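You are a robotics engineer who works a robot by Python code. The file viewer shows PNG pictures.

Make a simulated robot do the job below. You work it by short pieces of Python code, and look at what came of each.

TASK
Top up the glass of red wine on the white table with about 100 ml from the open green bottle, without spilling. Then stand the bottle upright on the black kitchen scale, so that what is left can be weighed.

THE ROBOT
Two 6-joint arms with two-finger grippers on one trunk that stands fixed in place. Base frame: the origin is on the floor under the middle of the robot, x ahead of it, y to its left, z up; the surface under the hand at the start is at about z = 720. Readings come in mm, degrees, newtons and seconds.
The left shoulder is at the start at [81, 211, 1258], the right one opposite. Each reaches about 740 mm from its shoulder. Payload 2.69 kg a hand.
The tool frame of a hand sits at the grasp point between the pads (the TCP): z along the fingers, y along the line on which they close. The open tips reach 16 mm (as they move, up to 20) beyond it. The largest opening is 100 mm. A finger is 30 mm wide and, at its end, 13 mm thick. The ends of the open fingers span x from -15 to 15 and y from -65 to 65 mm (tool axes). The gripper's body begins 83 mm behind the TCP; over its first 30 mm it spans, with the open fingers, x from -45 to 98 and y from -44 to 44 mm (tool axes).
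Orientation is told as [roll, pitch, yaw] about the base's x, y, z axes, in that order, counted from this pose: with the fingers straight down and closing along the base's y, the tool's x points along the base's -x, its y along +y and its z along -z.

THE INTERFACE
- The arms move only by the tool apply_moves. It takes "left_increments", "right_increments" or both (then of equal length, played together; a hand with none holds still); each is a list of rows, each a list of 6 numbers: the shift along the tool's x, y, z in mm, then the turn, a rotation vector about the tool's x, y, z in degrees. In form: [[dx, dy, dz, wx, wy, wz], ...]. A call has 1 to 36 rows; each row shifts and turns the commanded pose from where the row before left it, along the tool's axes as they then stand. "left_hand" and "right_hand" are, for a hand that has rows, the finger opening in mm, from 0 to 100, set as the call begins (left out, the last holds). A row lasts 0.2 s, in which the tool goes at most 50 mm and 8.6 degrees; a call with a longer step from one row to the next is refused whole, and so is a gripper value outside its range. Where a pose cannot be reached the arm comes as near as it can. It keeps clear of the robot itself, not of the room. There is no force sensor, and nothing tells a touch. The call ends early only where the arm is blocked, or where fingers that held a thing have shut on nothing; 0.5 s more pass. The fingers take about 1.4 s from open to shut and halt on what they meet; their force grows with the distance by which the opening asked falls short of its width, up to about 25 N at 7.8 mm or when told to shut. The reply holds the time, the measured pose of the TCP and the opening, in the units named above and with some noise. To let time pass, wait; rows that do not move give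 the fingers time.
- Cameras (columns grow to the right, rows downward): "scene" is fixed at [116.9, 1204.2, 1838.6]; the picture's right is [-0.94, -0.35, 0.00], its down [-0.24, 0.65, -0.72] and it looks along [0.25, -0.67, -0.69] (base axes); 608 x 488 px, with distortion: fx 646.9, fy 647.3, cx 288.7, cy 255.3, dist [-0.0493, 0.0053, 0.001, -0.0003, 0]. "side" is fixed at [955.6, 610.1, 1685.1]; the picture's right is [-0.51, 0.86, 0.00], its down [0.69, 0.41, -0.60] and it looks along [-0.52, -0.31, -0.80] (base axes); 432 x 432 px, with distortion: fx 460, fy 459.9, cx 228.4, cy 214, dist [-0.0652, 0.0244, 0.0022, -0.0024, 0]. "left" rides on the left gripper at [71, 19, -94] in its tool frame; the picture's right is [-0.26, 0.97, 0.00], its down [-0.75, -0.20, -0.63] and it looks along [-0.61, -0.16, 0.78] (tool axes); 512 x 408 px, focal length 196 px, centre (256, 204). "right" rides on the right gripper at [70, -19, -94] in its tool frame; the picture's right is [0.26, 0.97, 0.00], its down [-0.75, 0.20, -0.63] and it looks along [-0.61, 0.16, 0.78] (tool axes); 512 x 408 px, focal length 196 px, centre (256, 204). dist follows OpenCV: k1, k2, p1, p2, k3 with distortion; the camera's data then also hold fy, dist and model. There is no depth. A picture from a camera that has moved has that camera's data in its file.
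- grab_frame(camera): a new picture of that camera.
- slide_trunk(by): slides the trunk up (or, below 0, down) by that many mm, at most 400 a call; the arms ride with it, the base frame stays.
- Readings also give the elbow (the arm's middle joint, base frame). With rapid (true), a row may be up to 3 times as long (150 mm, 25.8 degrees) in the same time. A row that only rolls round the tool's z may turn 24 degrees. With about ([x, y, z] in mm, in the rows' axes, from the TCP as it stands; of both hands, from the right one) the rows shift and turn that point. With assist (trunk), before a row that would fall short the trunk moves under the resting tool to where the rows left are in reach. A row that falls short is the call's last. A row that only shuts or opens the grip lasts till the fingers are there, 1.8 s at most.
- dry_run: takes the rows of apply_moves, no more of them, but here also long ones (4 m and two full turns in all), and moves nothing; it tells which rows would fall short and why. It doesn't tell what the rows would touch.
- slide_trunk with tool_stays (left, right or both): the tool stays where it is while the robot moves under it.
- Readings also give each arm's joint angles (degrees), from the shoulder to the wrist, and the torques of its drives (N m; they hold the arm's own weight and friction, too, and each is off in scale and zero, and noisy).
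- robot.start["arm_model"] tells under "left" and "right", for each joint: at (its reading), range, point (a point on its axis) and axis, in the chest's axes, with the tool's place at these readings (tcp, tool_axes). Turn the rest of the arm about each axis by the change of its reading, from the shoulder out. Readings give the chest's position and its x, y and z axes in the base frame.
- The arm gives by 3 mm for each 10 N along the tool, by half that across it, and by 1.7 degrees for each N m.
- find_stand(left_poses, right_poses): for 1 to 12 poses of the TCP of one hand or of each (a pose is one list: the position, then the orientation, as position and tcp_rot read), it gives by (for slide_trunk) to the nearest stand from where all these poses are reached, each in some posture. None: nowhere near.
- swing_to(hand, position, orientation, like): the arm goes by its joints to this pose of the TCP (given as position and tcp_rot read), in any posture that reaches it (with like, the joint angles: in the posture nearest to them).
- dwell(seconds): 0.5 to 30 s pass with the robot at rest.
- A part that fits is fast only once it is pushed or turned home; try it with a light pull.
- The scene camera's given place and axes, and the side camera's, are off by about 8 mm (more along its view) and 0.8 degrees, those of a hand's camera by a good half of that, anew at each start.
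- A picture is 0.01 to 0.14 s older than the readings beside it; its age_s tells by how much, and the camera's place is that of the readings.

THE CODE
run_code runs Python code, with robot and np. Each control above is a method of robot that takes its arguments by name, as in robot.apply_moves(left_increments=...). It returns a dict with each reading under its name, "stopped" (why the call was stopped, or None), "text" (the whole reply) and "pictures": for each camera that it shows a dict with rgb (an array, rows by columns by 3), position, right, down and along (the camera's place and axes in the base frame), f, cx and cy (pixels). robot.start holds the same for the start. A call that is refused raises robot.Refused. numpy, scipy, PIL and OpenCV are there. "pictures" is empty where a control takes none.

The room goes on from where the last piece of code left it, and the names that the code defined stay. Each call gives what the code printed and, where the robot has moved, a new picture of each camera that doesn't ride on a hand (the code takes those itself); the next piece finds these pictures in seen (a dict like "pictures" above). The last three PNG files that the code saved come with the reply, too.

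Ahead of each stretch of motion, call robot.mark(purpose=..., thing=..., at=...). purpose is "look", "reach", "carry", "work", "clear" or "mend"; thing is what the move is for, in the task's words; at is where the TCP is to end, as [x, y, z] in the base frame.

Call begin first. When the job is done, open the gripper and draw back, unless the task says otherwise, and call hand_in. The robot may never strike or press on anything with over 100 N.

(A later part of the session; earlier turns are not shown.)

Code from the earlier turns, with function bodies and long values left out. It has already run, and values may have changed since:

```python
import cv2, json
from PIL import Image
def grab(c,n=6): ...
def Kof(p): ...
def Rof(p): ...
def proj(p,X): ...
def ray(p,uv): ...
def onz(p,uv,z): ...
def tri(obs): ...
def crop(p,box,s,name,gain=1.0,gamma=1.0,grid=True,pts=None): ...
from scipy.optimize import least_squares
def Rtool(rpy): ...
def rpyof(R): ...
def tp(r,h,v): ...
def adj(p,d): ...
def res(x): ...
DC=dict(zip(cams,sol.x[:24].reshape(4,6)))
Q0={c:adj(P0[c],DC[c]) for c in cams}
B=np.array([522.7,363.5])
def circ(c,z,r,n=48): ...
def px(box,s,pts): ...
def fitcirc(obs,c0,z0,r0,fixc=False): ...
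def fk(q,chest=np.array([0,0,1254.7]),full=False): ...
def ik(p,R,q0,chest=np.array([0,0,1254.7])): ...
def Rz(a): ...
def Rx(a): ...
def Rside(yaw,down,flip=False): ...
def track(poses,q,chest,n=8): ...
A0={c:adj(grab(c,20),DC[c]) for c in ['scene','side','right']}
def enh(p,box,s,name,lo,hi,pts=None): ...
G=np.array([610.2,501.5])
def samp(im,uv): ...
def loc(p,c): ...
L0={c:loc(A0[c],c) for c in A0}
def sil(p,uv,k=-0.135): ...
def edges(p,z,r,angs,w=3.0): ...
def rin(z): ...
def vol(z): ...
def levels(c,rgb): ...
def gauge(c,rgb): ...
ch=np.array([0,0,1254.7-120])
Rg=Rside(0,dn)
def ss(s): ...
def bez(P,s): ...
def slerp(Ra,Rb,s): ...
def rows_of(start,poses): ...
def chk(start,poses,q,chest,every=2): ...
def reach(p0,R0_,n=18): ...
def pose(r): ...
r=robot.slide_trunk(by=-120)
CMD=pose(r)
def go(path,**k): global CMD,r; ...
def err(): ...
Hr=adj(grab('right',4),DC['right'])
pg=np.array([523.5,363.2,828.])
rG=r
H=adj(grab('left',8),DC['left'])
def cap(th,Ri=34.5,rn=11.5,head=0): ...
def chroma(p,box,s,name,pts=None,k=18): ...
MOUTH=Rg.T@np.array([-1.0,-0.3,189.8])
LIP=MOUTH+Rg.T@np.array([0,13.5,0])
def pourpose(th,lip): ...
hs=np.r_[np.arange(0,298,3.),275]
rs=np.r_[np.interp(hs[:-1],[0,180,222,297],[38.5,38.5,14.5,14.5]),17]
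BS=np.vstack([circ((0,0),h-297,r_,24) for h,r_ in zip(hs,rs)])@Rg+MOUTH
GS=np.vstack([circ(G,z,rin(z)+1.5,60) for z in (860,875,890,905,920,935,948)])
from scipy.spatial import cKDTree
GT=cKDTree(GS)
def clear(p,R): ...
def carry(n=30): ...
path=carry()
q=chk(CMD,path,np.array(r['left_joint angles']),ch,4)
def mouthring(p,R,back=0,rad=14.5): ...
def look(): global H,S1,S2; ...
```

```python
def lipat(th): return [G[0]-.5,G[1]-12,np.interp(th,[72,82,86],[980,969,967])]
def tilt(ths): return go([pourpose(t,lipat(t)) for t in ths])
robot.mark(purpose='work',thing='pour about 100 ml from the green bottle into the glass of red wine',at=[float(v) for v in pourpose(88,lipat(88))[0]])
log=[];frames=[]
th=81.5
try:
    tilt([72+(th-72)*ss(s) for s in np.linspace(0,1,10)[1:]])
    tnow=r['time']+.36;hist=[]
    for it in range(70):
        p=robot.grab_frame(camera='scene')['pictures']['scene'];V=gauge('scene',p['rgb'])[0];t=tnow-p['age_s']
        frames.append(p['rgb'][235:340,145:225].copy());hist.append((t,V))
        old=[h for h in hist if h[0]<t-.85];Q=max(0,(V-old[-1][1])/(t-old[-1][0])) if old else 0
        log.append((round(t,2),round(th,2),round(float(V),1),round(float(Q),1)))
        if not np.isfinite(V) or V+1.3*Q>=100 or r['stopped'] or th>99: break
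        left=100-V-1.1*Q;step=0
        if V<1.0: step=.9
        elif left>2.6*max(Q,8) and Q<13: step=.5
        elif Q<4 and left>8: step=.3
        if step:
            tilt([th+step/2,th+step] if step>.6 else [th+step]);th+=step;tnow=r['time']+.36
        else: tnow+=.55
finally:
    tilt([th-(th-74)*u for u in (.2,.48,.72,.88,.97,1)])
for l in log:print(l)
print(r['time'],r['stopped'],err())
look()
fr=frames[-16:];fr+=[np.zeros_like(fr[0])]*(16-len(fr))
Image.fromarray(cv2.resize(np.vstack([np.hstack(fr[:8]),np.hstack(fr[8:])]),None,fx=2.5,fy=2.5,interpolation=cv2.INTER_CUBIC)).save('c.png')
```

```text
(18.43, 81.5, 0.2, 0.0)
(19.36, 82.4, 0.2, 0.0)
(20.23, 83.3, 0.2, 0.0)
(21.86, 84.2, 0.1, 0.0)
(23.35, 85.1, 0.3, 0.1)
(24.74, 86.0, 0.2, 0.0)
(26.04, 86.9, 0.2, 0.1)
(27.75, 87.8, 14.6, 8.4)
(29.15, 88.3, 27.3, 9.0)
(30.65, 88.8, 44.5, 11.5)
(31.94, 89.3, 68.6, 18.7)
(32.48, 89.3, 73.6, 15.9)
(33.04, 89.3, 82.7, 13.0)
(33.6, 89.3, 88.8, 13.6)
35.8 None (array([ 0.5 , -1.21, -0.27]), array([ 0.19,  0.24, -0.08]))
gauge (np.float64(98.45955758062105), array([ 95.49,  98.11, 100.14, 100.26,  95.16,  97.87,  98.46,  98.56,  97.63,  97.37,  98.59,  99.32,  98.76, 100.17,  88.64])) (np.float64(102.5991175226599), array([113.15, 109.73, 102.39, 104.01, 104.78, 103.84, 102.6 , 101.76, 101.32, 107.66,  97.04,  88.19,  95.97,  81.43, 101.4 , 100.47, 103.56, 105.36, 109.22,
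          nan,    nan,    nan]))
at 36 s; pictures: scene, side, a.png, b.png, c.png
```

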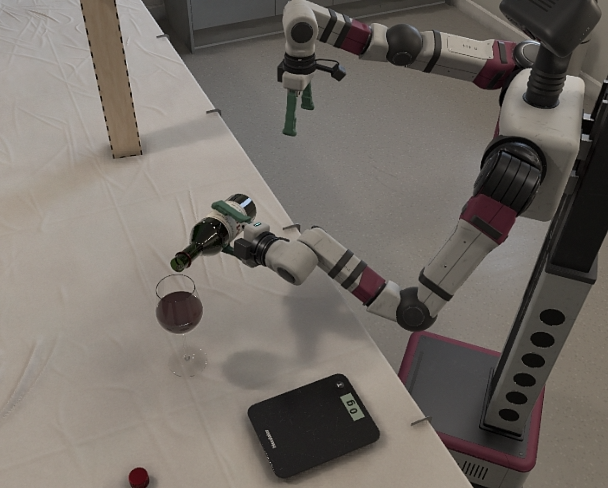

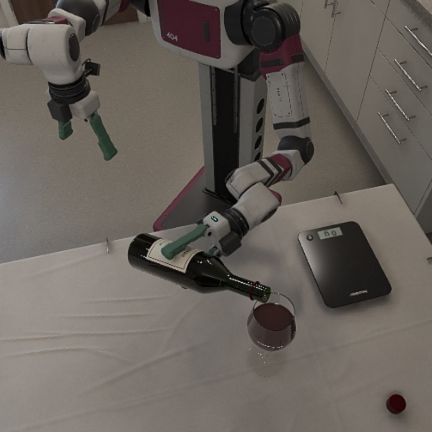

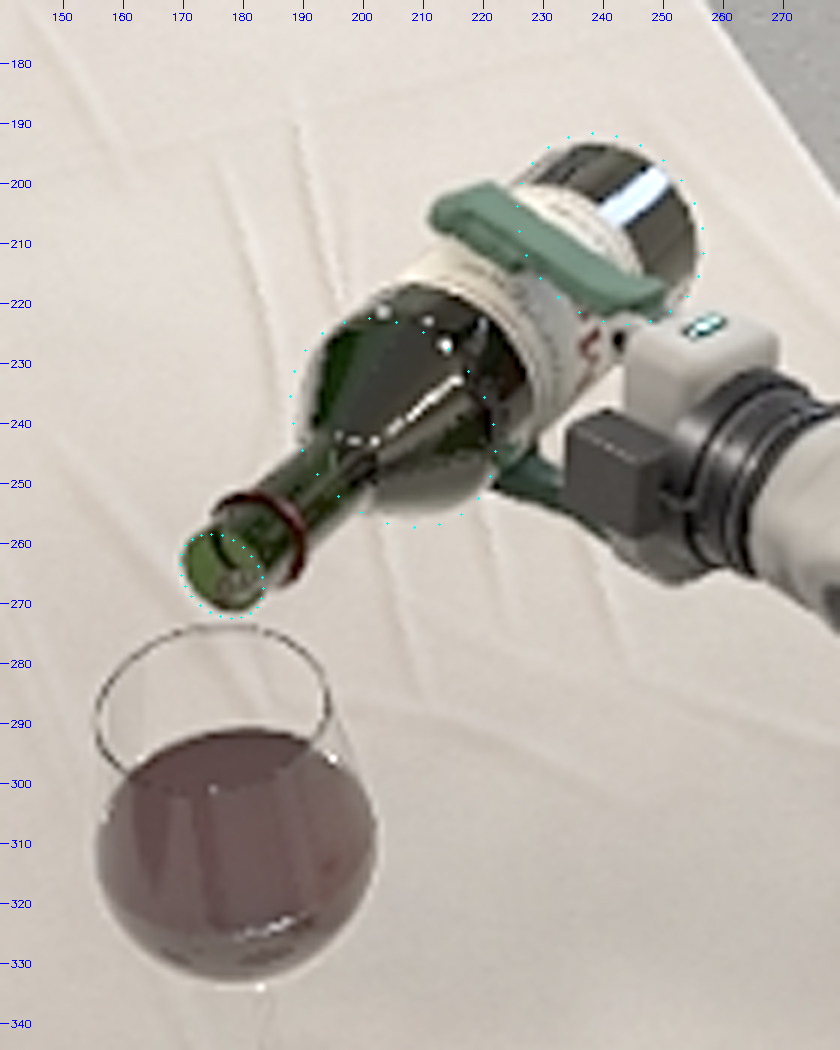

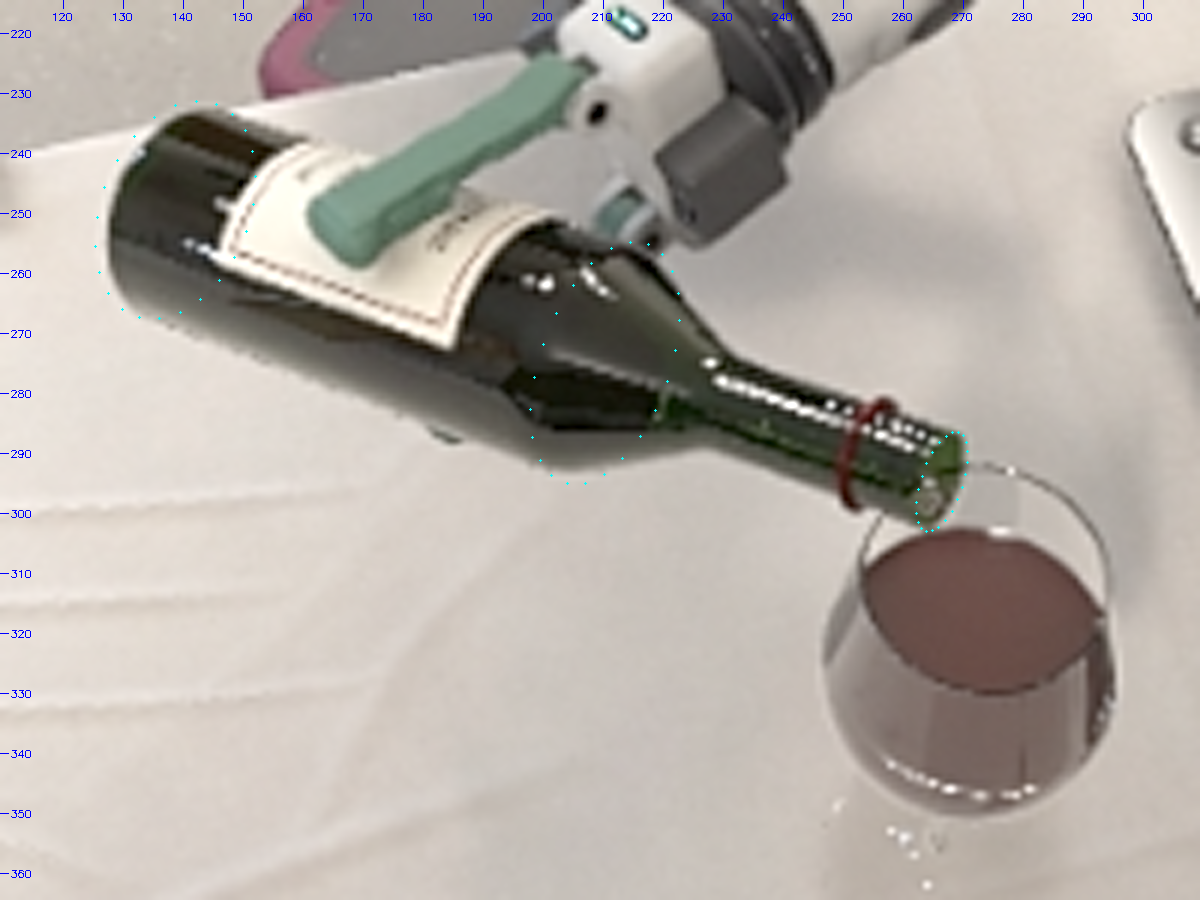

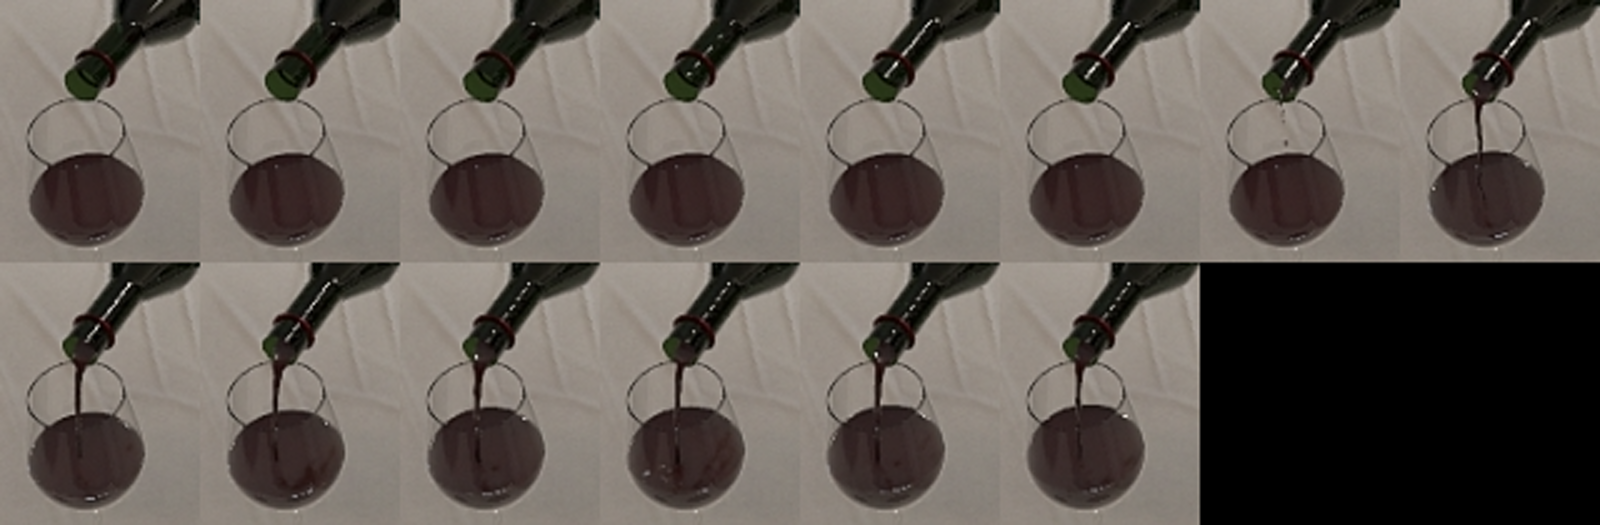

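```python
YS=40;ps=np.array([314.,560,848.5])
def toscale(n=34):
    p0=CMD[0];out=[]
    for s in np.linspace(0,1,n+1)[1:]:
        u=ss(s);th=74*(1-ss(np.clip(s/.58,0,1)));yw=YS*ss(np.clip((s-.2)/.62,0,1))
        out.append((bez([p0,[510,310,930],[340,480,915],ps+[0,0,70],ps+[0,0,22],ps],u),Rz(yw)@Rx(-th)@Rg))
    return out
path=toscale();print([tuple(map(float,clear(*x))) for x in path])
q=chk(CMD,path,np.array(r['left_joint angles']),ch,2)
a_=Rz(YS)@np.array([1.,0,0])
def retreat(p0,n=12): return [(bez([p0,p0-60*a_+[0,0,12],p0-95*a_+[0,0,55]],ss(s)),Rz(YS)@Rg) for s in np.linspace(0,1,n+1)[1:]]
chk(path[-1],retreat(ps),q,ch,3)
print(robot.dry_run(left_increments=rows_of(CMD,path+retreat(ps,2)))['text'])
```

```text
[(22.3, 150.9), (26.3, 148.1), (32.6, 143.7), (40.9, 138.2), (50.7, 131.7), (61.8, 124.8), (69.4, 117.7), (73.8, 110.9), (78.5, 104.6), (87.3, 99.1), (98.7, 94.5), (111.2, 90.8), (121.2, 88.0), (129.9, 85.9), (140.1, 84.2), (152.3, 82.5), (164.3, 80.6), (176.3, 78.1), (186.4, 74.7), (195.0, 70.4), (202.1, 65.5), (207.2, 60.3), (211.0, 55.1), (213.7, 49.8), (215.6, 44.7), (216.8, 39.9), (217.4, 35.6), (217.8, 31.7), (218.0, 28.5), (218.0, 25.8), (218.1, 23.8), (218.1, 22.4), (218.1, 21.6), (218.1, 21.3)]
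max step 28.02399697563162 5.836808974320006
1 [605.61 303.9  937.76] [ 14.82  28.8    0.   101.62  47.61 -31.38  58.07] 0.0 [173.41 345.58 899.1 ]
3 [590.53 306.93 936.52] [ 12.24  29.49   0.   105.54  43.87 -33.53  57.06] 0.0 [160.39 349.93 896.6 ]
5 [565.61 315.87 934.46] [  7.82  31.6    0.   111.19  39.64 -35.86  55.14] 0.0 [137.63 360.84 896.09]
7 [531.84 333.61 931.64] [  1.29  35.74   0.   117.44  34.89 -36.65  53.42] 0.0 [103.96 379.85 902.05]
9 [491.89 360.82 928.17] [ -7.4   41.06   0.   122.85  26.12 -35.04  54.96] 0.0 [ 60.85 401.36 916.84]
11 [449.76 395.55 924.11] [-17.72  47.37   0.   125.26  11.92 -30.92  62.28] 0.0 [ 14.62 422.39 944.16]
13 [409.89 433.85 919.35] [-28.49  54.75   0.   122.77 -10.52 -25.95  80.68] 0.0 [-23.76 442.   984.88]
15 [376.   471.05 913.54] [-38.38  64.52   0.   116.97 -37.43 -26.2  110.18] 0.0 [ -41.41  463.08 1038.92]
17 [350.18 503.11 906.33] [-44.09  68.59   0.   114.44 -45.35 -31.94 119.69] 0.0 [ -48.45  468.96 1064.95]
19 [332.7  527.61 897.57] [-45.46  67.23   0.   112.76 -45.17 -35.48 119.72] 0.0 [ -56.03  465.08 1062.87]
21 [322.33 544.03 887.54] [-43.98  63.09   0.   111.58 -42.61 -37.71 115.6 ] 0.0 [ -62.51  456.02 1045.1 ]
23 [317.07 553.47 877.03] [-41.31  58.17   0.   110.67 -40.08 -39.68 109.88] 0.0 [ -65.36  444.43 1021.92]
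25 [314.87 557.95 867.14] [-38.91  54.09   0.   109.55 -39.08 -40.85 105.78] 0.0 [ -65.14  433.79 1002.39]
27 [314.17 559.57 858.93] [-37.59  51.69   0.   108.07 -39.71 -40.39 104.45] 0.0 [-64.52 427.01 991.27]
29 [314.02 559.96 853.05] [-36.99  50.45   0.   106.74 -40.8  -39.31 104.45] 0.0 [-64.28 423.31 985.76]
31 [314.   560.   849.62] [-36.63  49.73   0.   105.99 -41.44 -38.71 104.45] 0.0 [-64.05 421.1  982.53]
33 [314.  560.  848.5] [-36.51  49.49   0.   105.74 -41.66 -38.52 104.46] 0.0 [-63.96 420.38 981.48]
max step 13.701420552855337 0.0
2 [300.1  548.34 853.01] [-39.86  49.24   0.   109.52 -43.12 -40.31 105.35] 0.0 [-77.44 417.09 988.53]
5 [272.83 525.45 868.25] [-47.01  49.6    0.   117.62 -45.61 -44.32 107.09] 0.0 [-102.9   412.43 1008.74]
8 [250.07 506.36 890.82] [-54.41  52.34   0.   125.6  -47.39 -49.15 109.94] 0.0 [-120.84  414.95 1039.19]
11 [241.23 498.94 903.5 ] [-58.2   55.05   0.   129.19 -48.17 -52.07 112.41] 0.0 [-124.78  420.32 1058.89]
every row is in reach
at 36 s; pictures: scene, side
```

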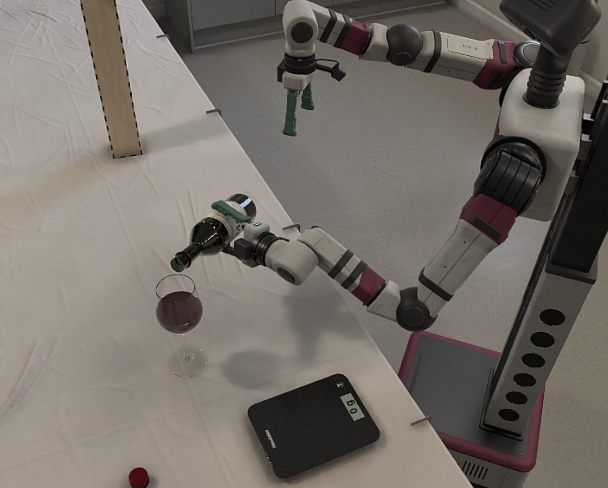

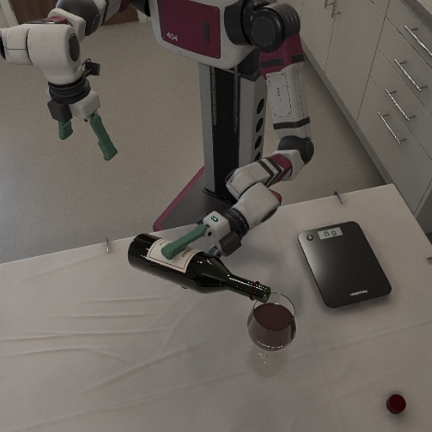

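```python
robot.mark(purpose='carry',thing='green bottle, upright onto the black kitchen scale',at=[314,560,847])
go(path);print(r['text'],r['stopped'],err())
def look2():
    global S1,S2,H
    p,R=pose(r);mod=np.vstack([mouthring(p,R),mouthring(p,R,297,38)])
    S1=adj(grab('scene',3),DC['scene']);crop(S1,(235,290,415,488),5,'a.png',1.3,.7,pts=proj(S1,mod))
    S2=adj(grab('side',3),DC['side']);crop(S2,(285,150,425,320),5,'b.png',1.6,.7,pts=proj(S2,mod))
    H=adj(grab('left',2),DC['left']);crop(H,(0,0,512,408),2,'c.png',1.3,.7)
look2()
```

```text
time: 43.4
left_position: [313.5, 560.4, 850.4]
left_tcp_rot: [0.3, -69.5, 39.7]
left_width: 76.3
left_joint angles: [-37.0, 49.9, 0.0, 107.0, -40.4, -39.2, 103.5]
left_joint torques: [1.49, 8.57, 0.44, 4.11, -1.51, -0.54, -0.04]
left_elbow: [-64.0, 423.7, 986.5]
right_position: [533.2, 45.1, 1076.4]
right_tcp_rot: [0.0, 0.1, 0.0]
right_width: 100.3
right_joint angles: [101.7, 0.2, 0.0, 19.3, -158.2, 113.7, -153.2]
right_joint torques: [13.79, 8.05, 0.71, 5.17, 0.84, 0.05, 0.01]
right_elbow: [350.3, -104.3, 1209.2]
left joints allow a turn about the tool's z of: [270.0, -70.0]
trunk travel left (down, up): [-693.0, 247.0]
chest position: [1.4, 2.1, 1135.3]
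chest axes: [[1.0, 0.0, -0.0009], [0.0, 1.0, -0.0016], [0.0009, 0.0016, 1.0]] None (array([-0.5,  0.4,  1.9]), array([-0.24,  0.45, -0.02]))
at 43 s; pictures: scene, side, a.png, b.png, c.png
```

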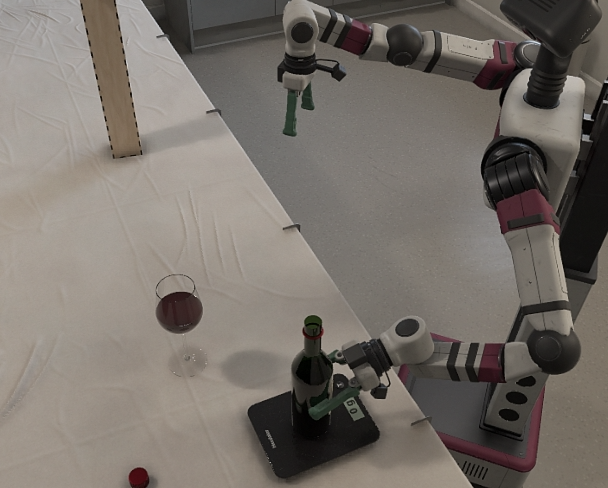

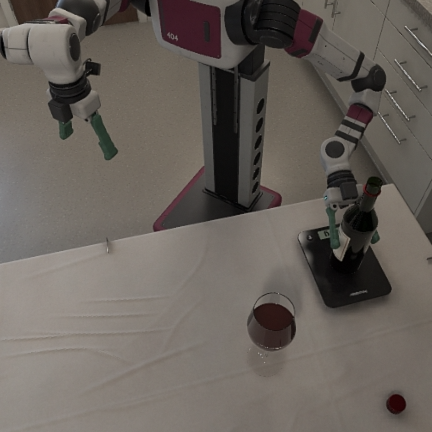

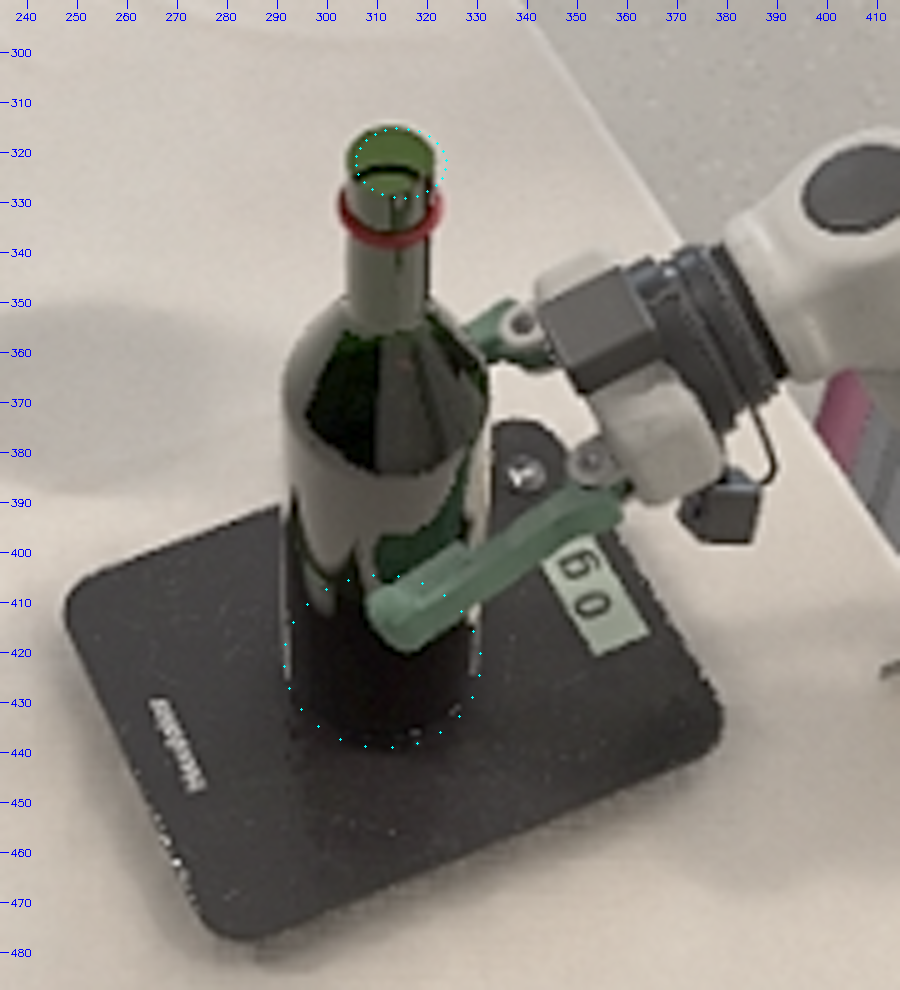

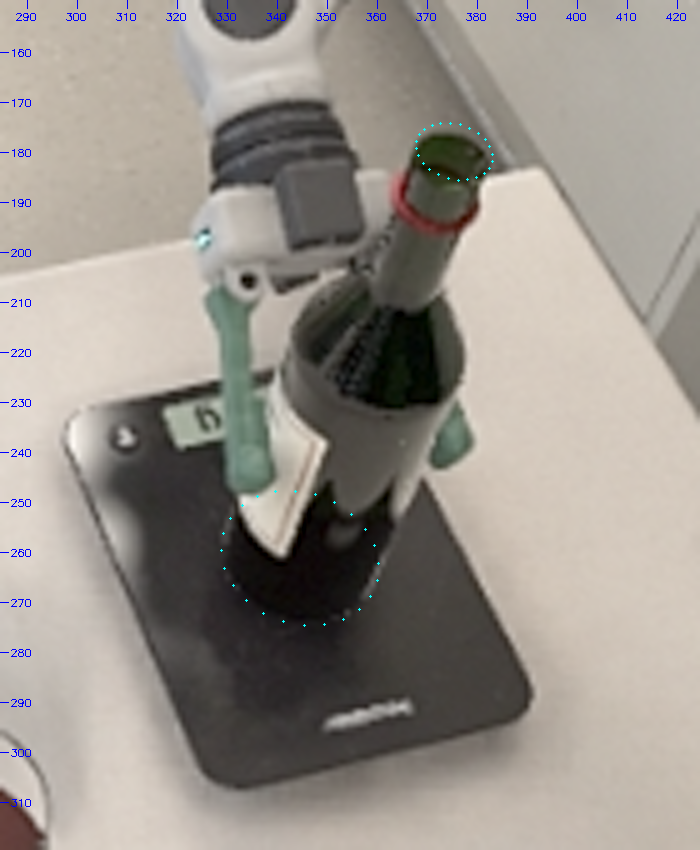

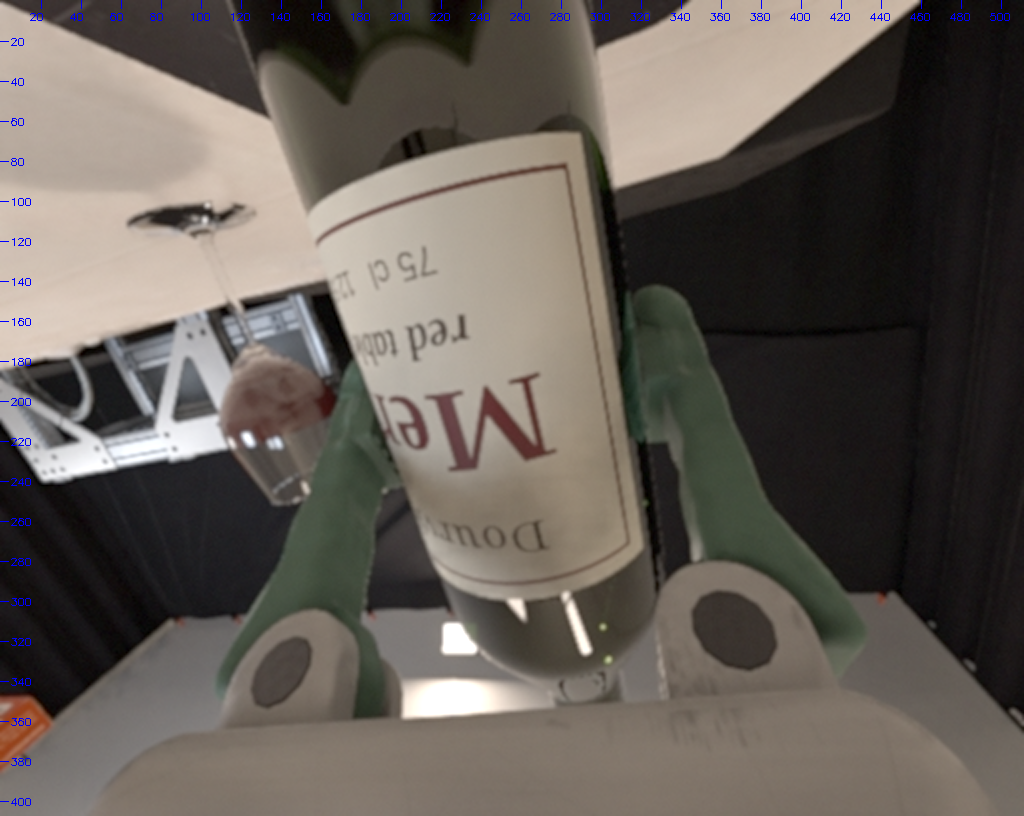

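```python
r=robot.dwell(seconds=1);print(r['left_position'],r['left_joint torques'],err())
q=np.array(r['left_joint angles'])
def dz(q,v):
    f=lambda q:(lambda p,R:(p+R@v)[2])(*fk(q,ch))
    return np.array([(f(q+np.eye(7)[i]*.01)-f(q))/np.radians(.01)/1000 for i in range(7)])
print('per N at TCP',dz(q,np.zeros(3))*10,'hand',dz(q,np.array([0,0,-120.]))*10)
qq=np.array(rG['left_joint angles']);print('grasp',dz(qq,np.zeros(3))*10,dz(qq,np.array([0,0,-120.]))*10)
look2()
```

```text
[313.6, 560.3, 850.6] [1.17, 9.2, 0.26, 3.55, -1.59, -0.52, -0.05] (array([-0.4,  0.3,  2.1]), array([-0.24,  0.45, -0.12]))
per N at TCP [ 2.33  2.32  0.    2.11 -1.21 -0.45 -0.  ] hand [ 1.5   1.9   0.    1.77 -0.52 -0.19 -0.  ]
grasp [ 4.33  1.48  0.    4.02 -0.71  1.9   0.  ] [ 3.25  1.48  0.    2.97 -0.62  0.79  0.  ]
at 44 s; pictures: scene, side, a.png, b.png, c.png
```

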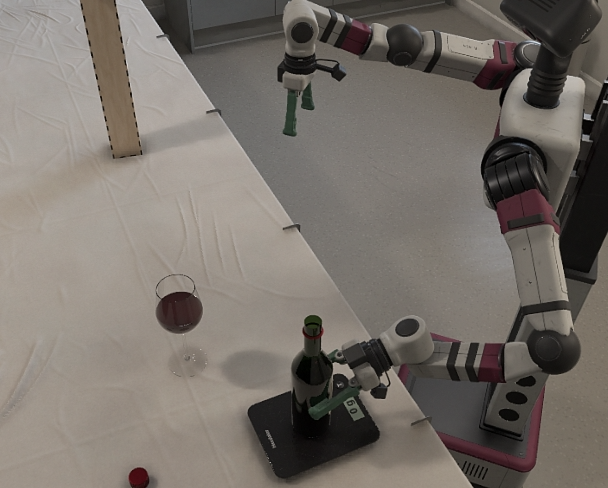

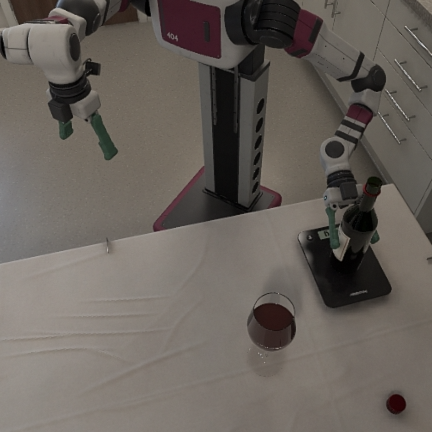

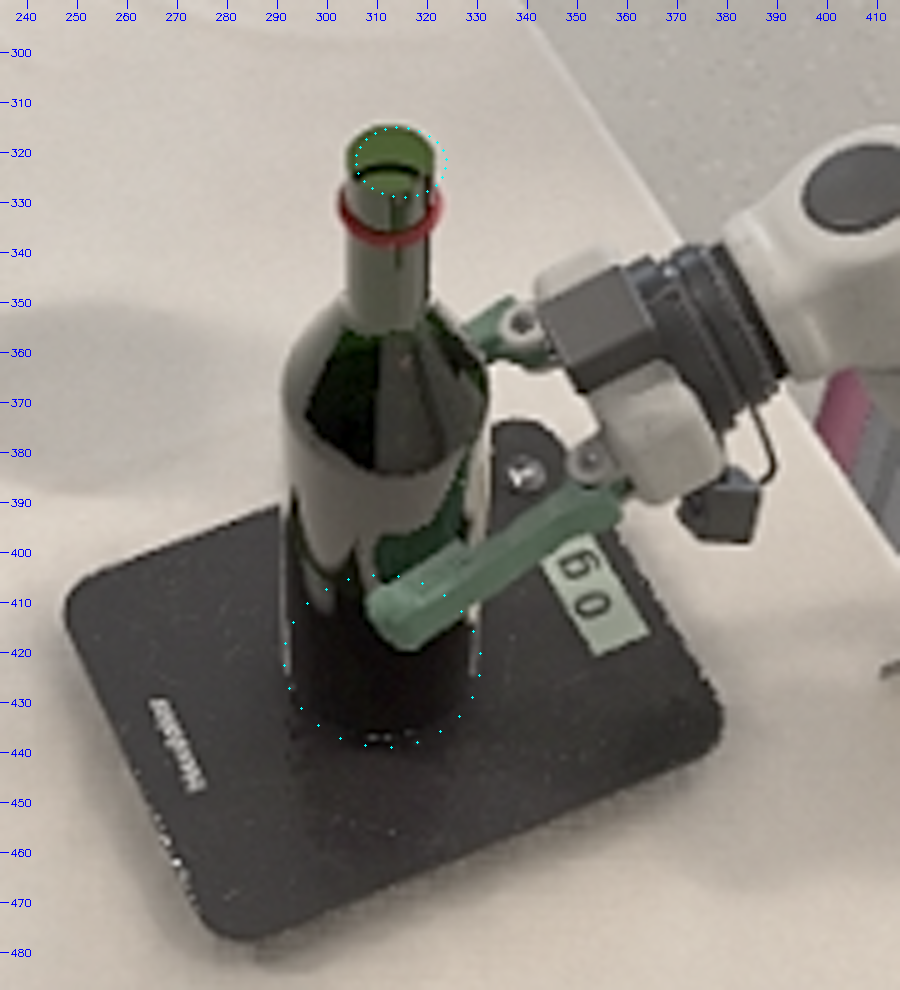

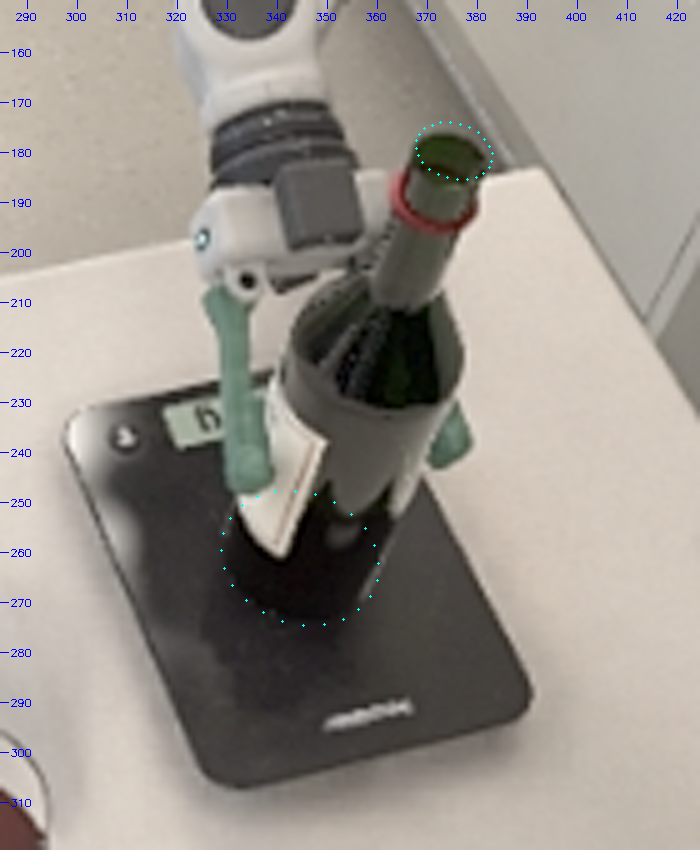

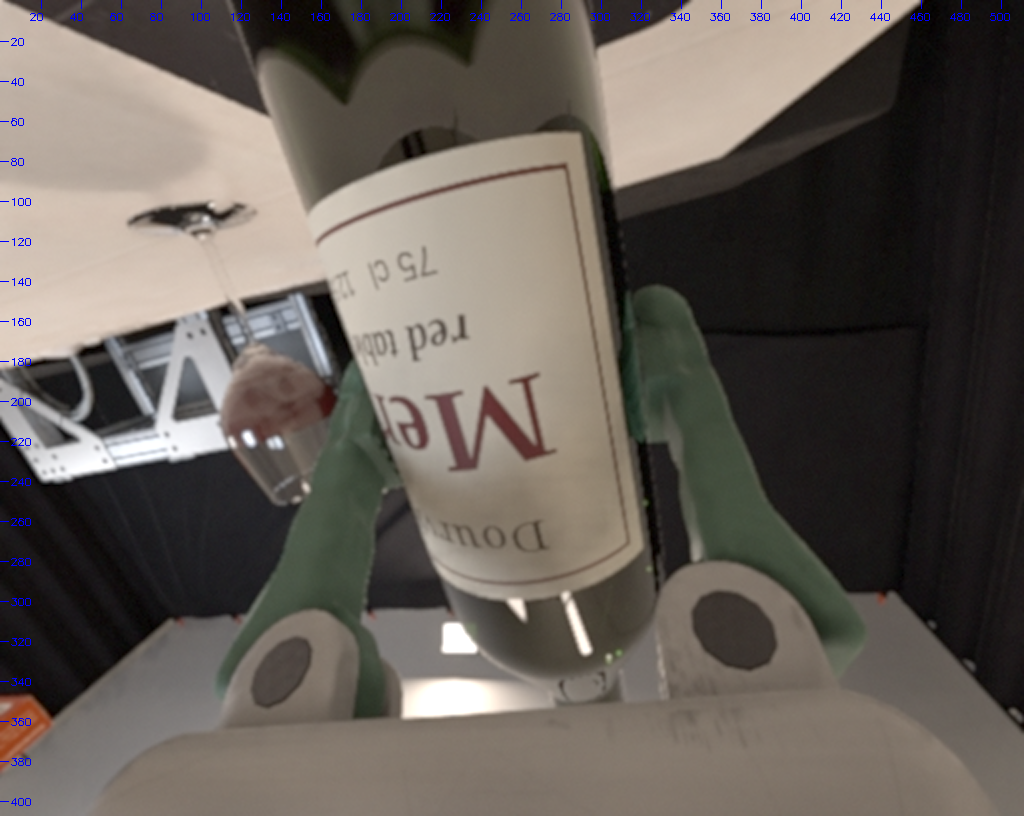

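```python
pa,Ra=CMD
go([(pa+[0,0,-d],Ra) for d in (1.5,3,4.2,5)]);print(r['left_position'],r['left_joint torques'],r['stopped'],err())
look2()
```

```text
[314.3, 558.4, 847.1] [-0.23, 8.45, 0.4, 2.75, -1.11, -0.32, -0.04] None (array([ 0.3, -1.6,  3.6]), array([-0.17,  0.25, -0.11]))
at 46 s; pictures: scene, side, a.png, b.png, c.png
```

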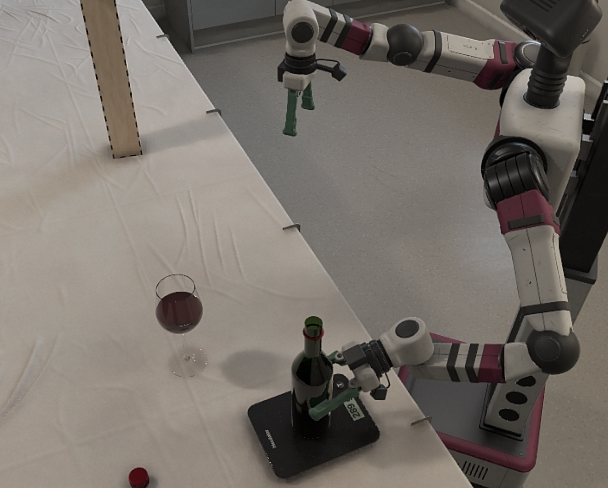

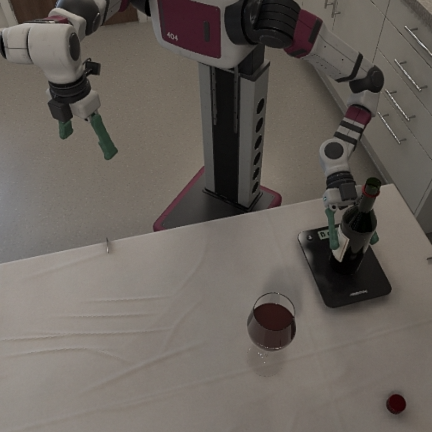

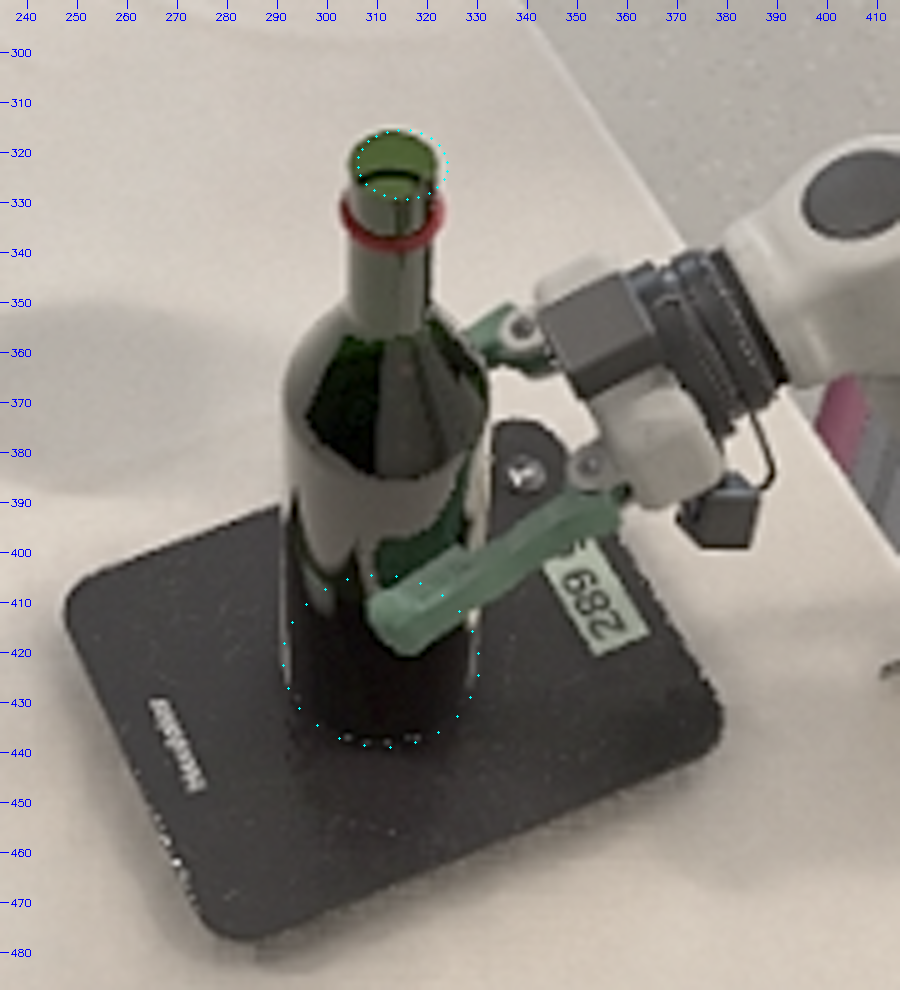

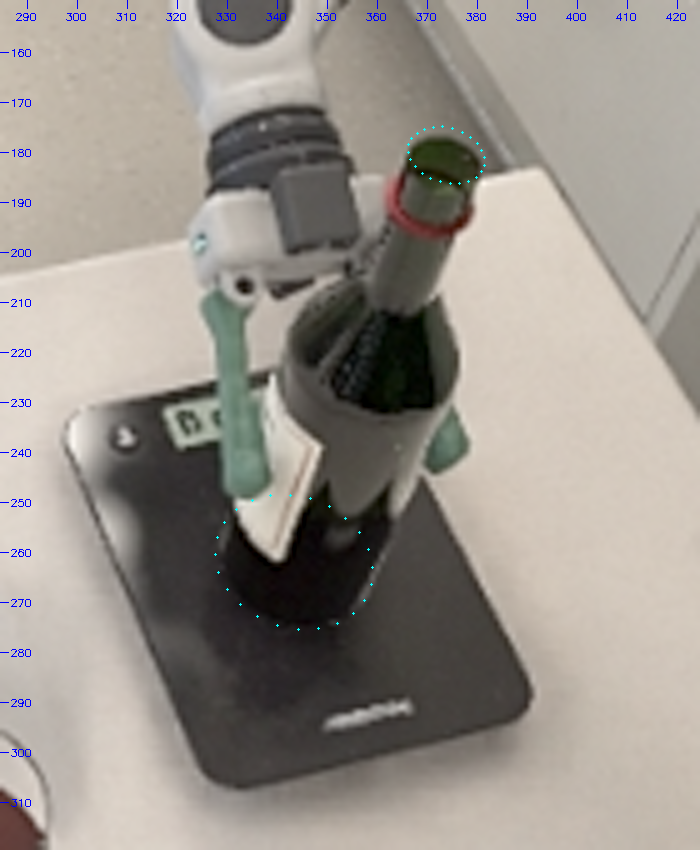

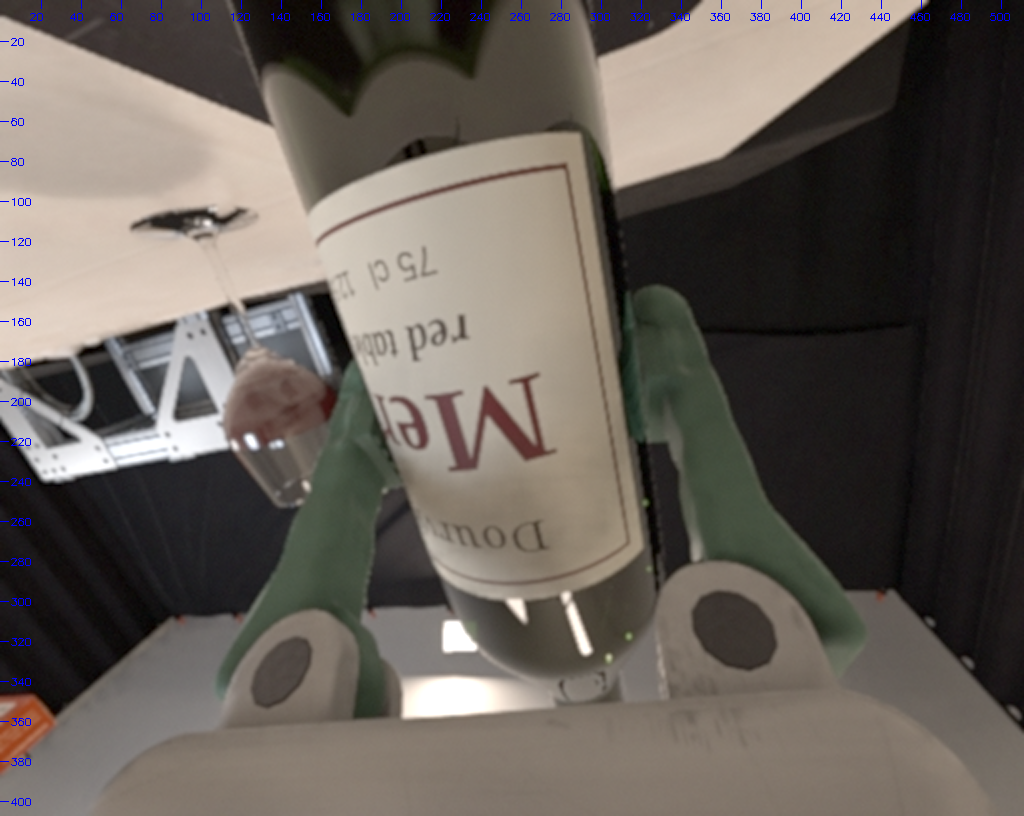

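```python
path=retreat(CMD[0],10)
robot.mark(purpose='clear',thing='green bottle on the black kitchen scale',at=[float(v) for v in path[-1][0]])
go([CMD],left_hand=100);print(r['left_width'],r['stopped'],err())
if r['left_width']>95:
    go(path);print(r['left_position'],r['left_width'],r['stopped'],err())
S1=adj(grab('scene',8),DC['scene']);S2=adj(grab('side',8),DC['side'])
print(gauge('scene',S1['rgb'])[0],gauge('side',S2['rgb'])[0])
crop(S1,(110,240,420,488),4,'a.png',1.3,.7);crop(S2,(190,150,432,425),4,'b.png',1.6,.7)
H=adj(grab('left',3),DC['left']);crop(H,(0,0,512,408),2,'c.png',1.3,.7)
```

```text
99.4 None (array([-0.2, -1.2,  0.8]), array([ 0.34,  0.4 , -0.19]))
[242.9, 498.6, 900.9] 99.4 None (array([ 1.67, -0.34,  2.4 ]), array([ 0.17,  0.39, -0.37]))
92.16660438830559 100.76679592905649
at 49 s; pictures: scene, side, a.png, b.png, c.png
```

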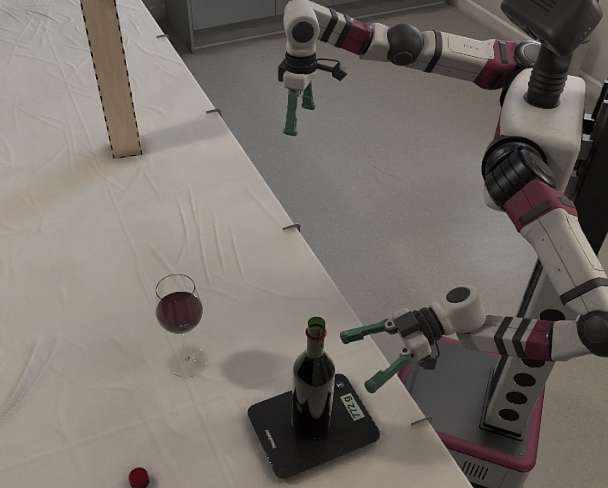

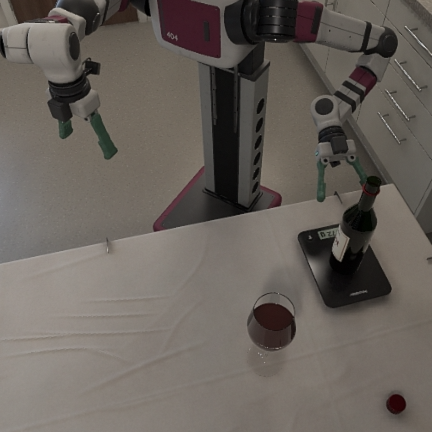

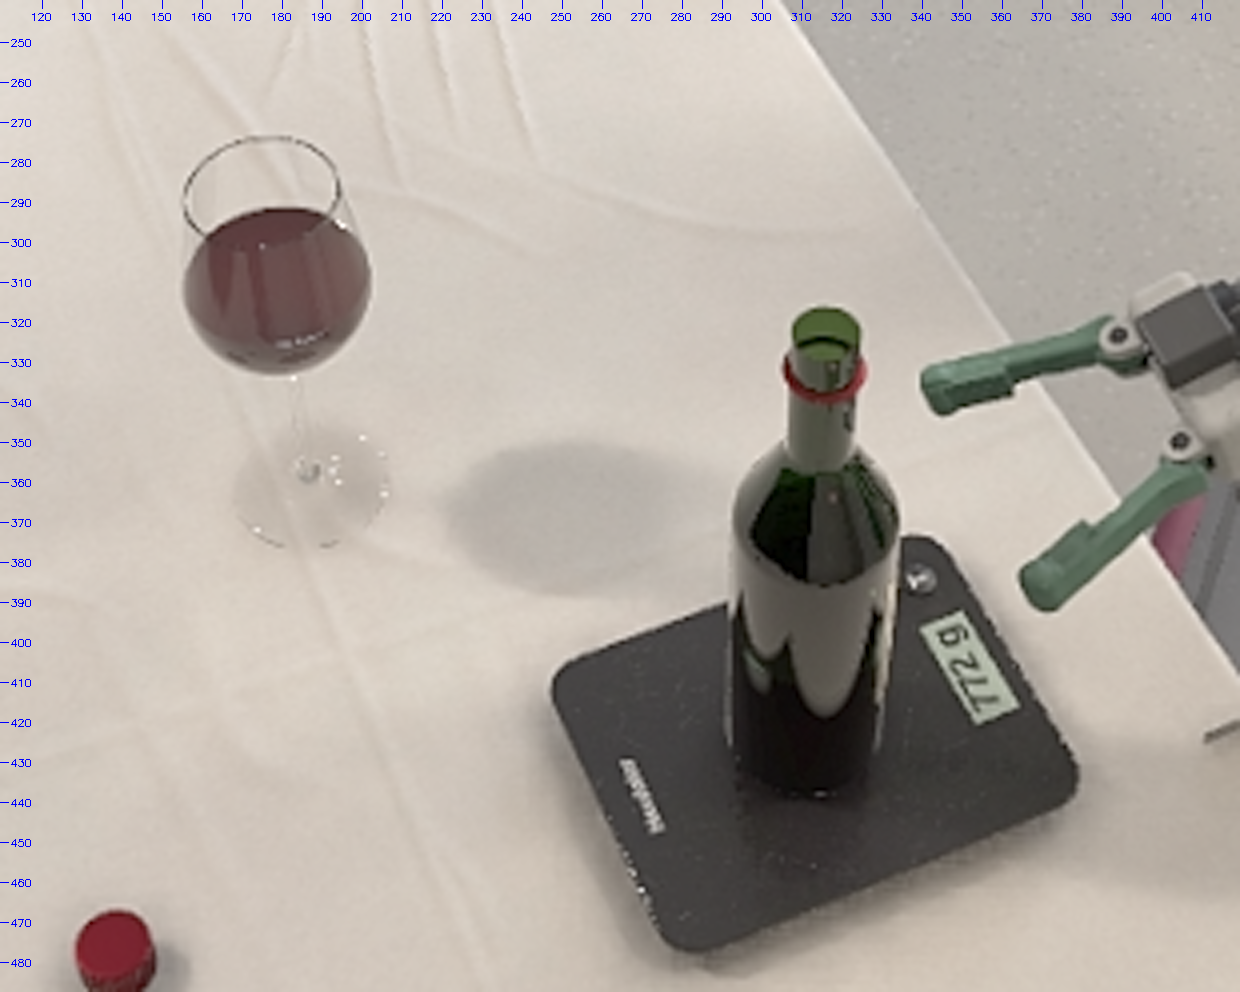

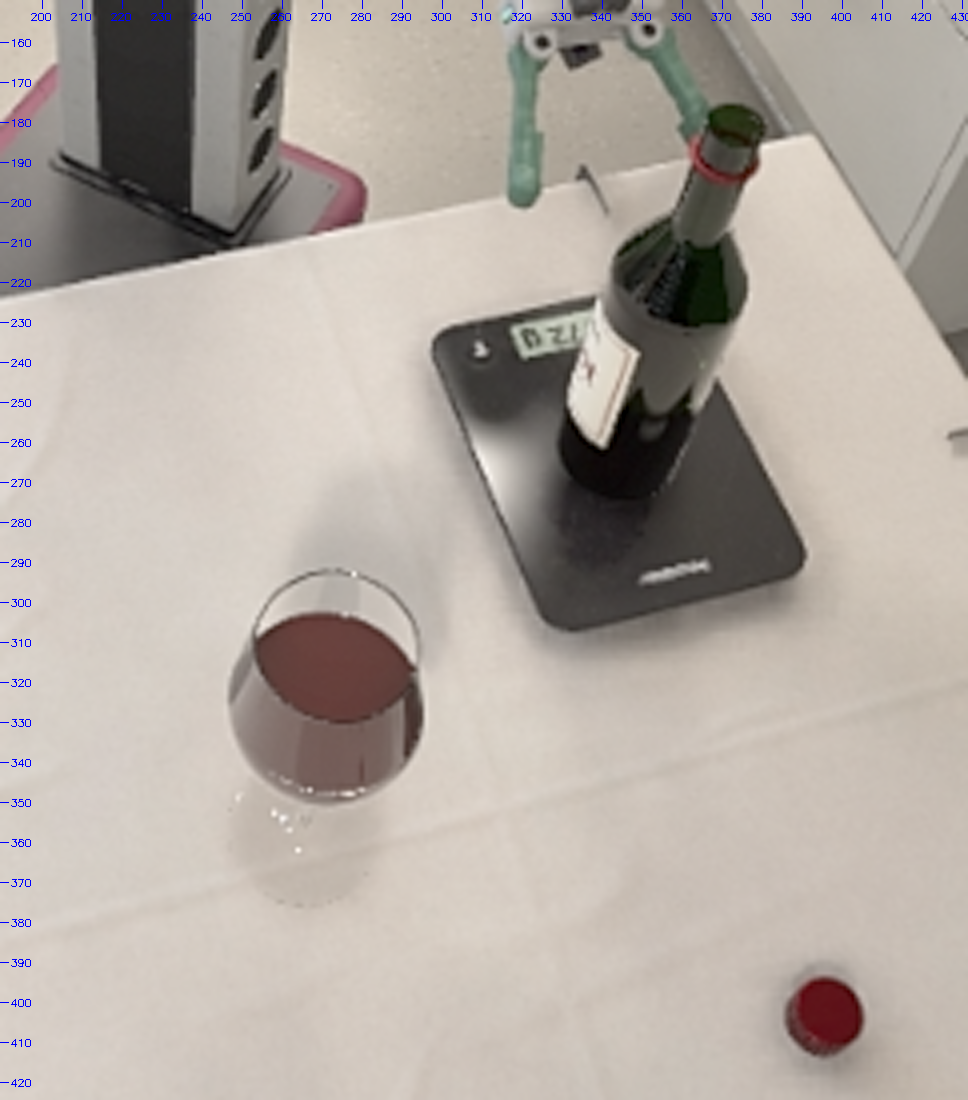

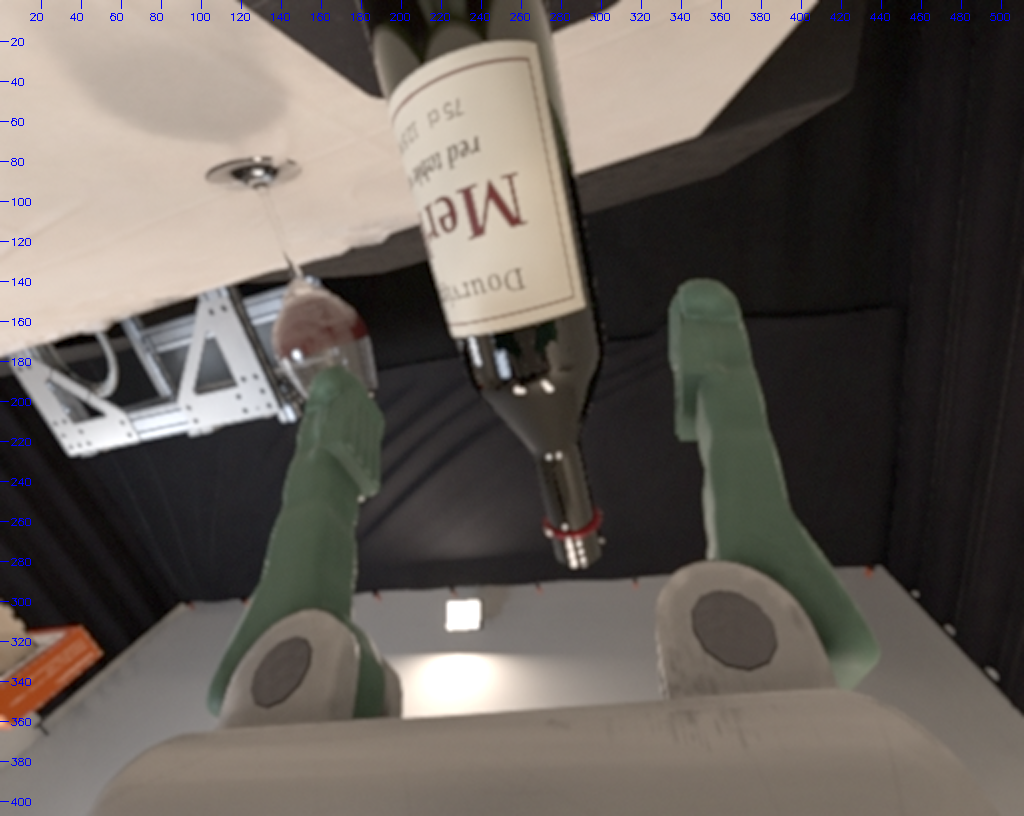

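```python
Hr2=adj(grab('right',8),DC['right'])
def lev(p,z0):
    g=p['rgb'].mean(2);v=G-p['position'][:2];a0=np.arctan2(v[1],v[0])
    E_=edges(p,z0,float(rin(z0)),np.arange(-30,31,5.))
    f=lambda z:np.array([np.linalg.norm(onz(p,uv,z[0])[:2]-G)-rin(z[0]) for uv in E_])
    return least_squares(f,[z0]).x[0]
a=Hr['rgb'].mean(2)[160:190,400:432].astype(np.float32);b=Hr2['rgb'].mean(2)[160:190,400:432].astype(np.float32)
za,zb=lev(Hr,876),lev(Hr2,892);print('right',za,zb,vol(zb)-vol(za))
for c,S in (('scene',S1),('side',S2)):
    za,zb=lev(L0[c],876),lev(loc(S,c),892);print(c,za,zb,vol(zb)-vol(za))
crop(Hr2,(312,60,512,290),4,'a.png',1.3,.7)
```

```text
right 876.890027433309 891.4447819011793 87.98556938798347
scene 876.3435405464886 891.5657475620586 92.07707467173479
side 878.0475498733902 895.5121499467083 104.36576839921348
at 49 s; pictures: a.png
```

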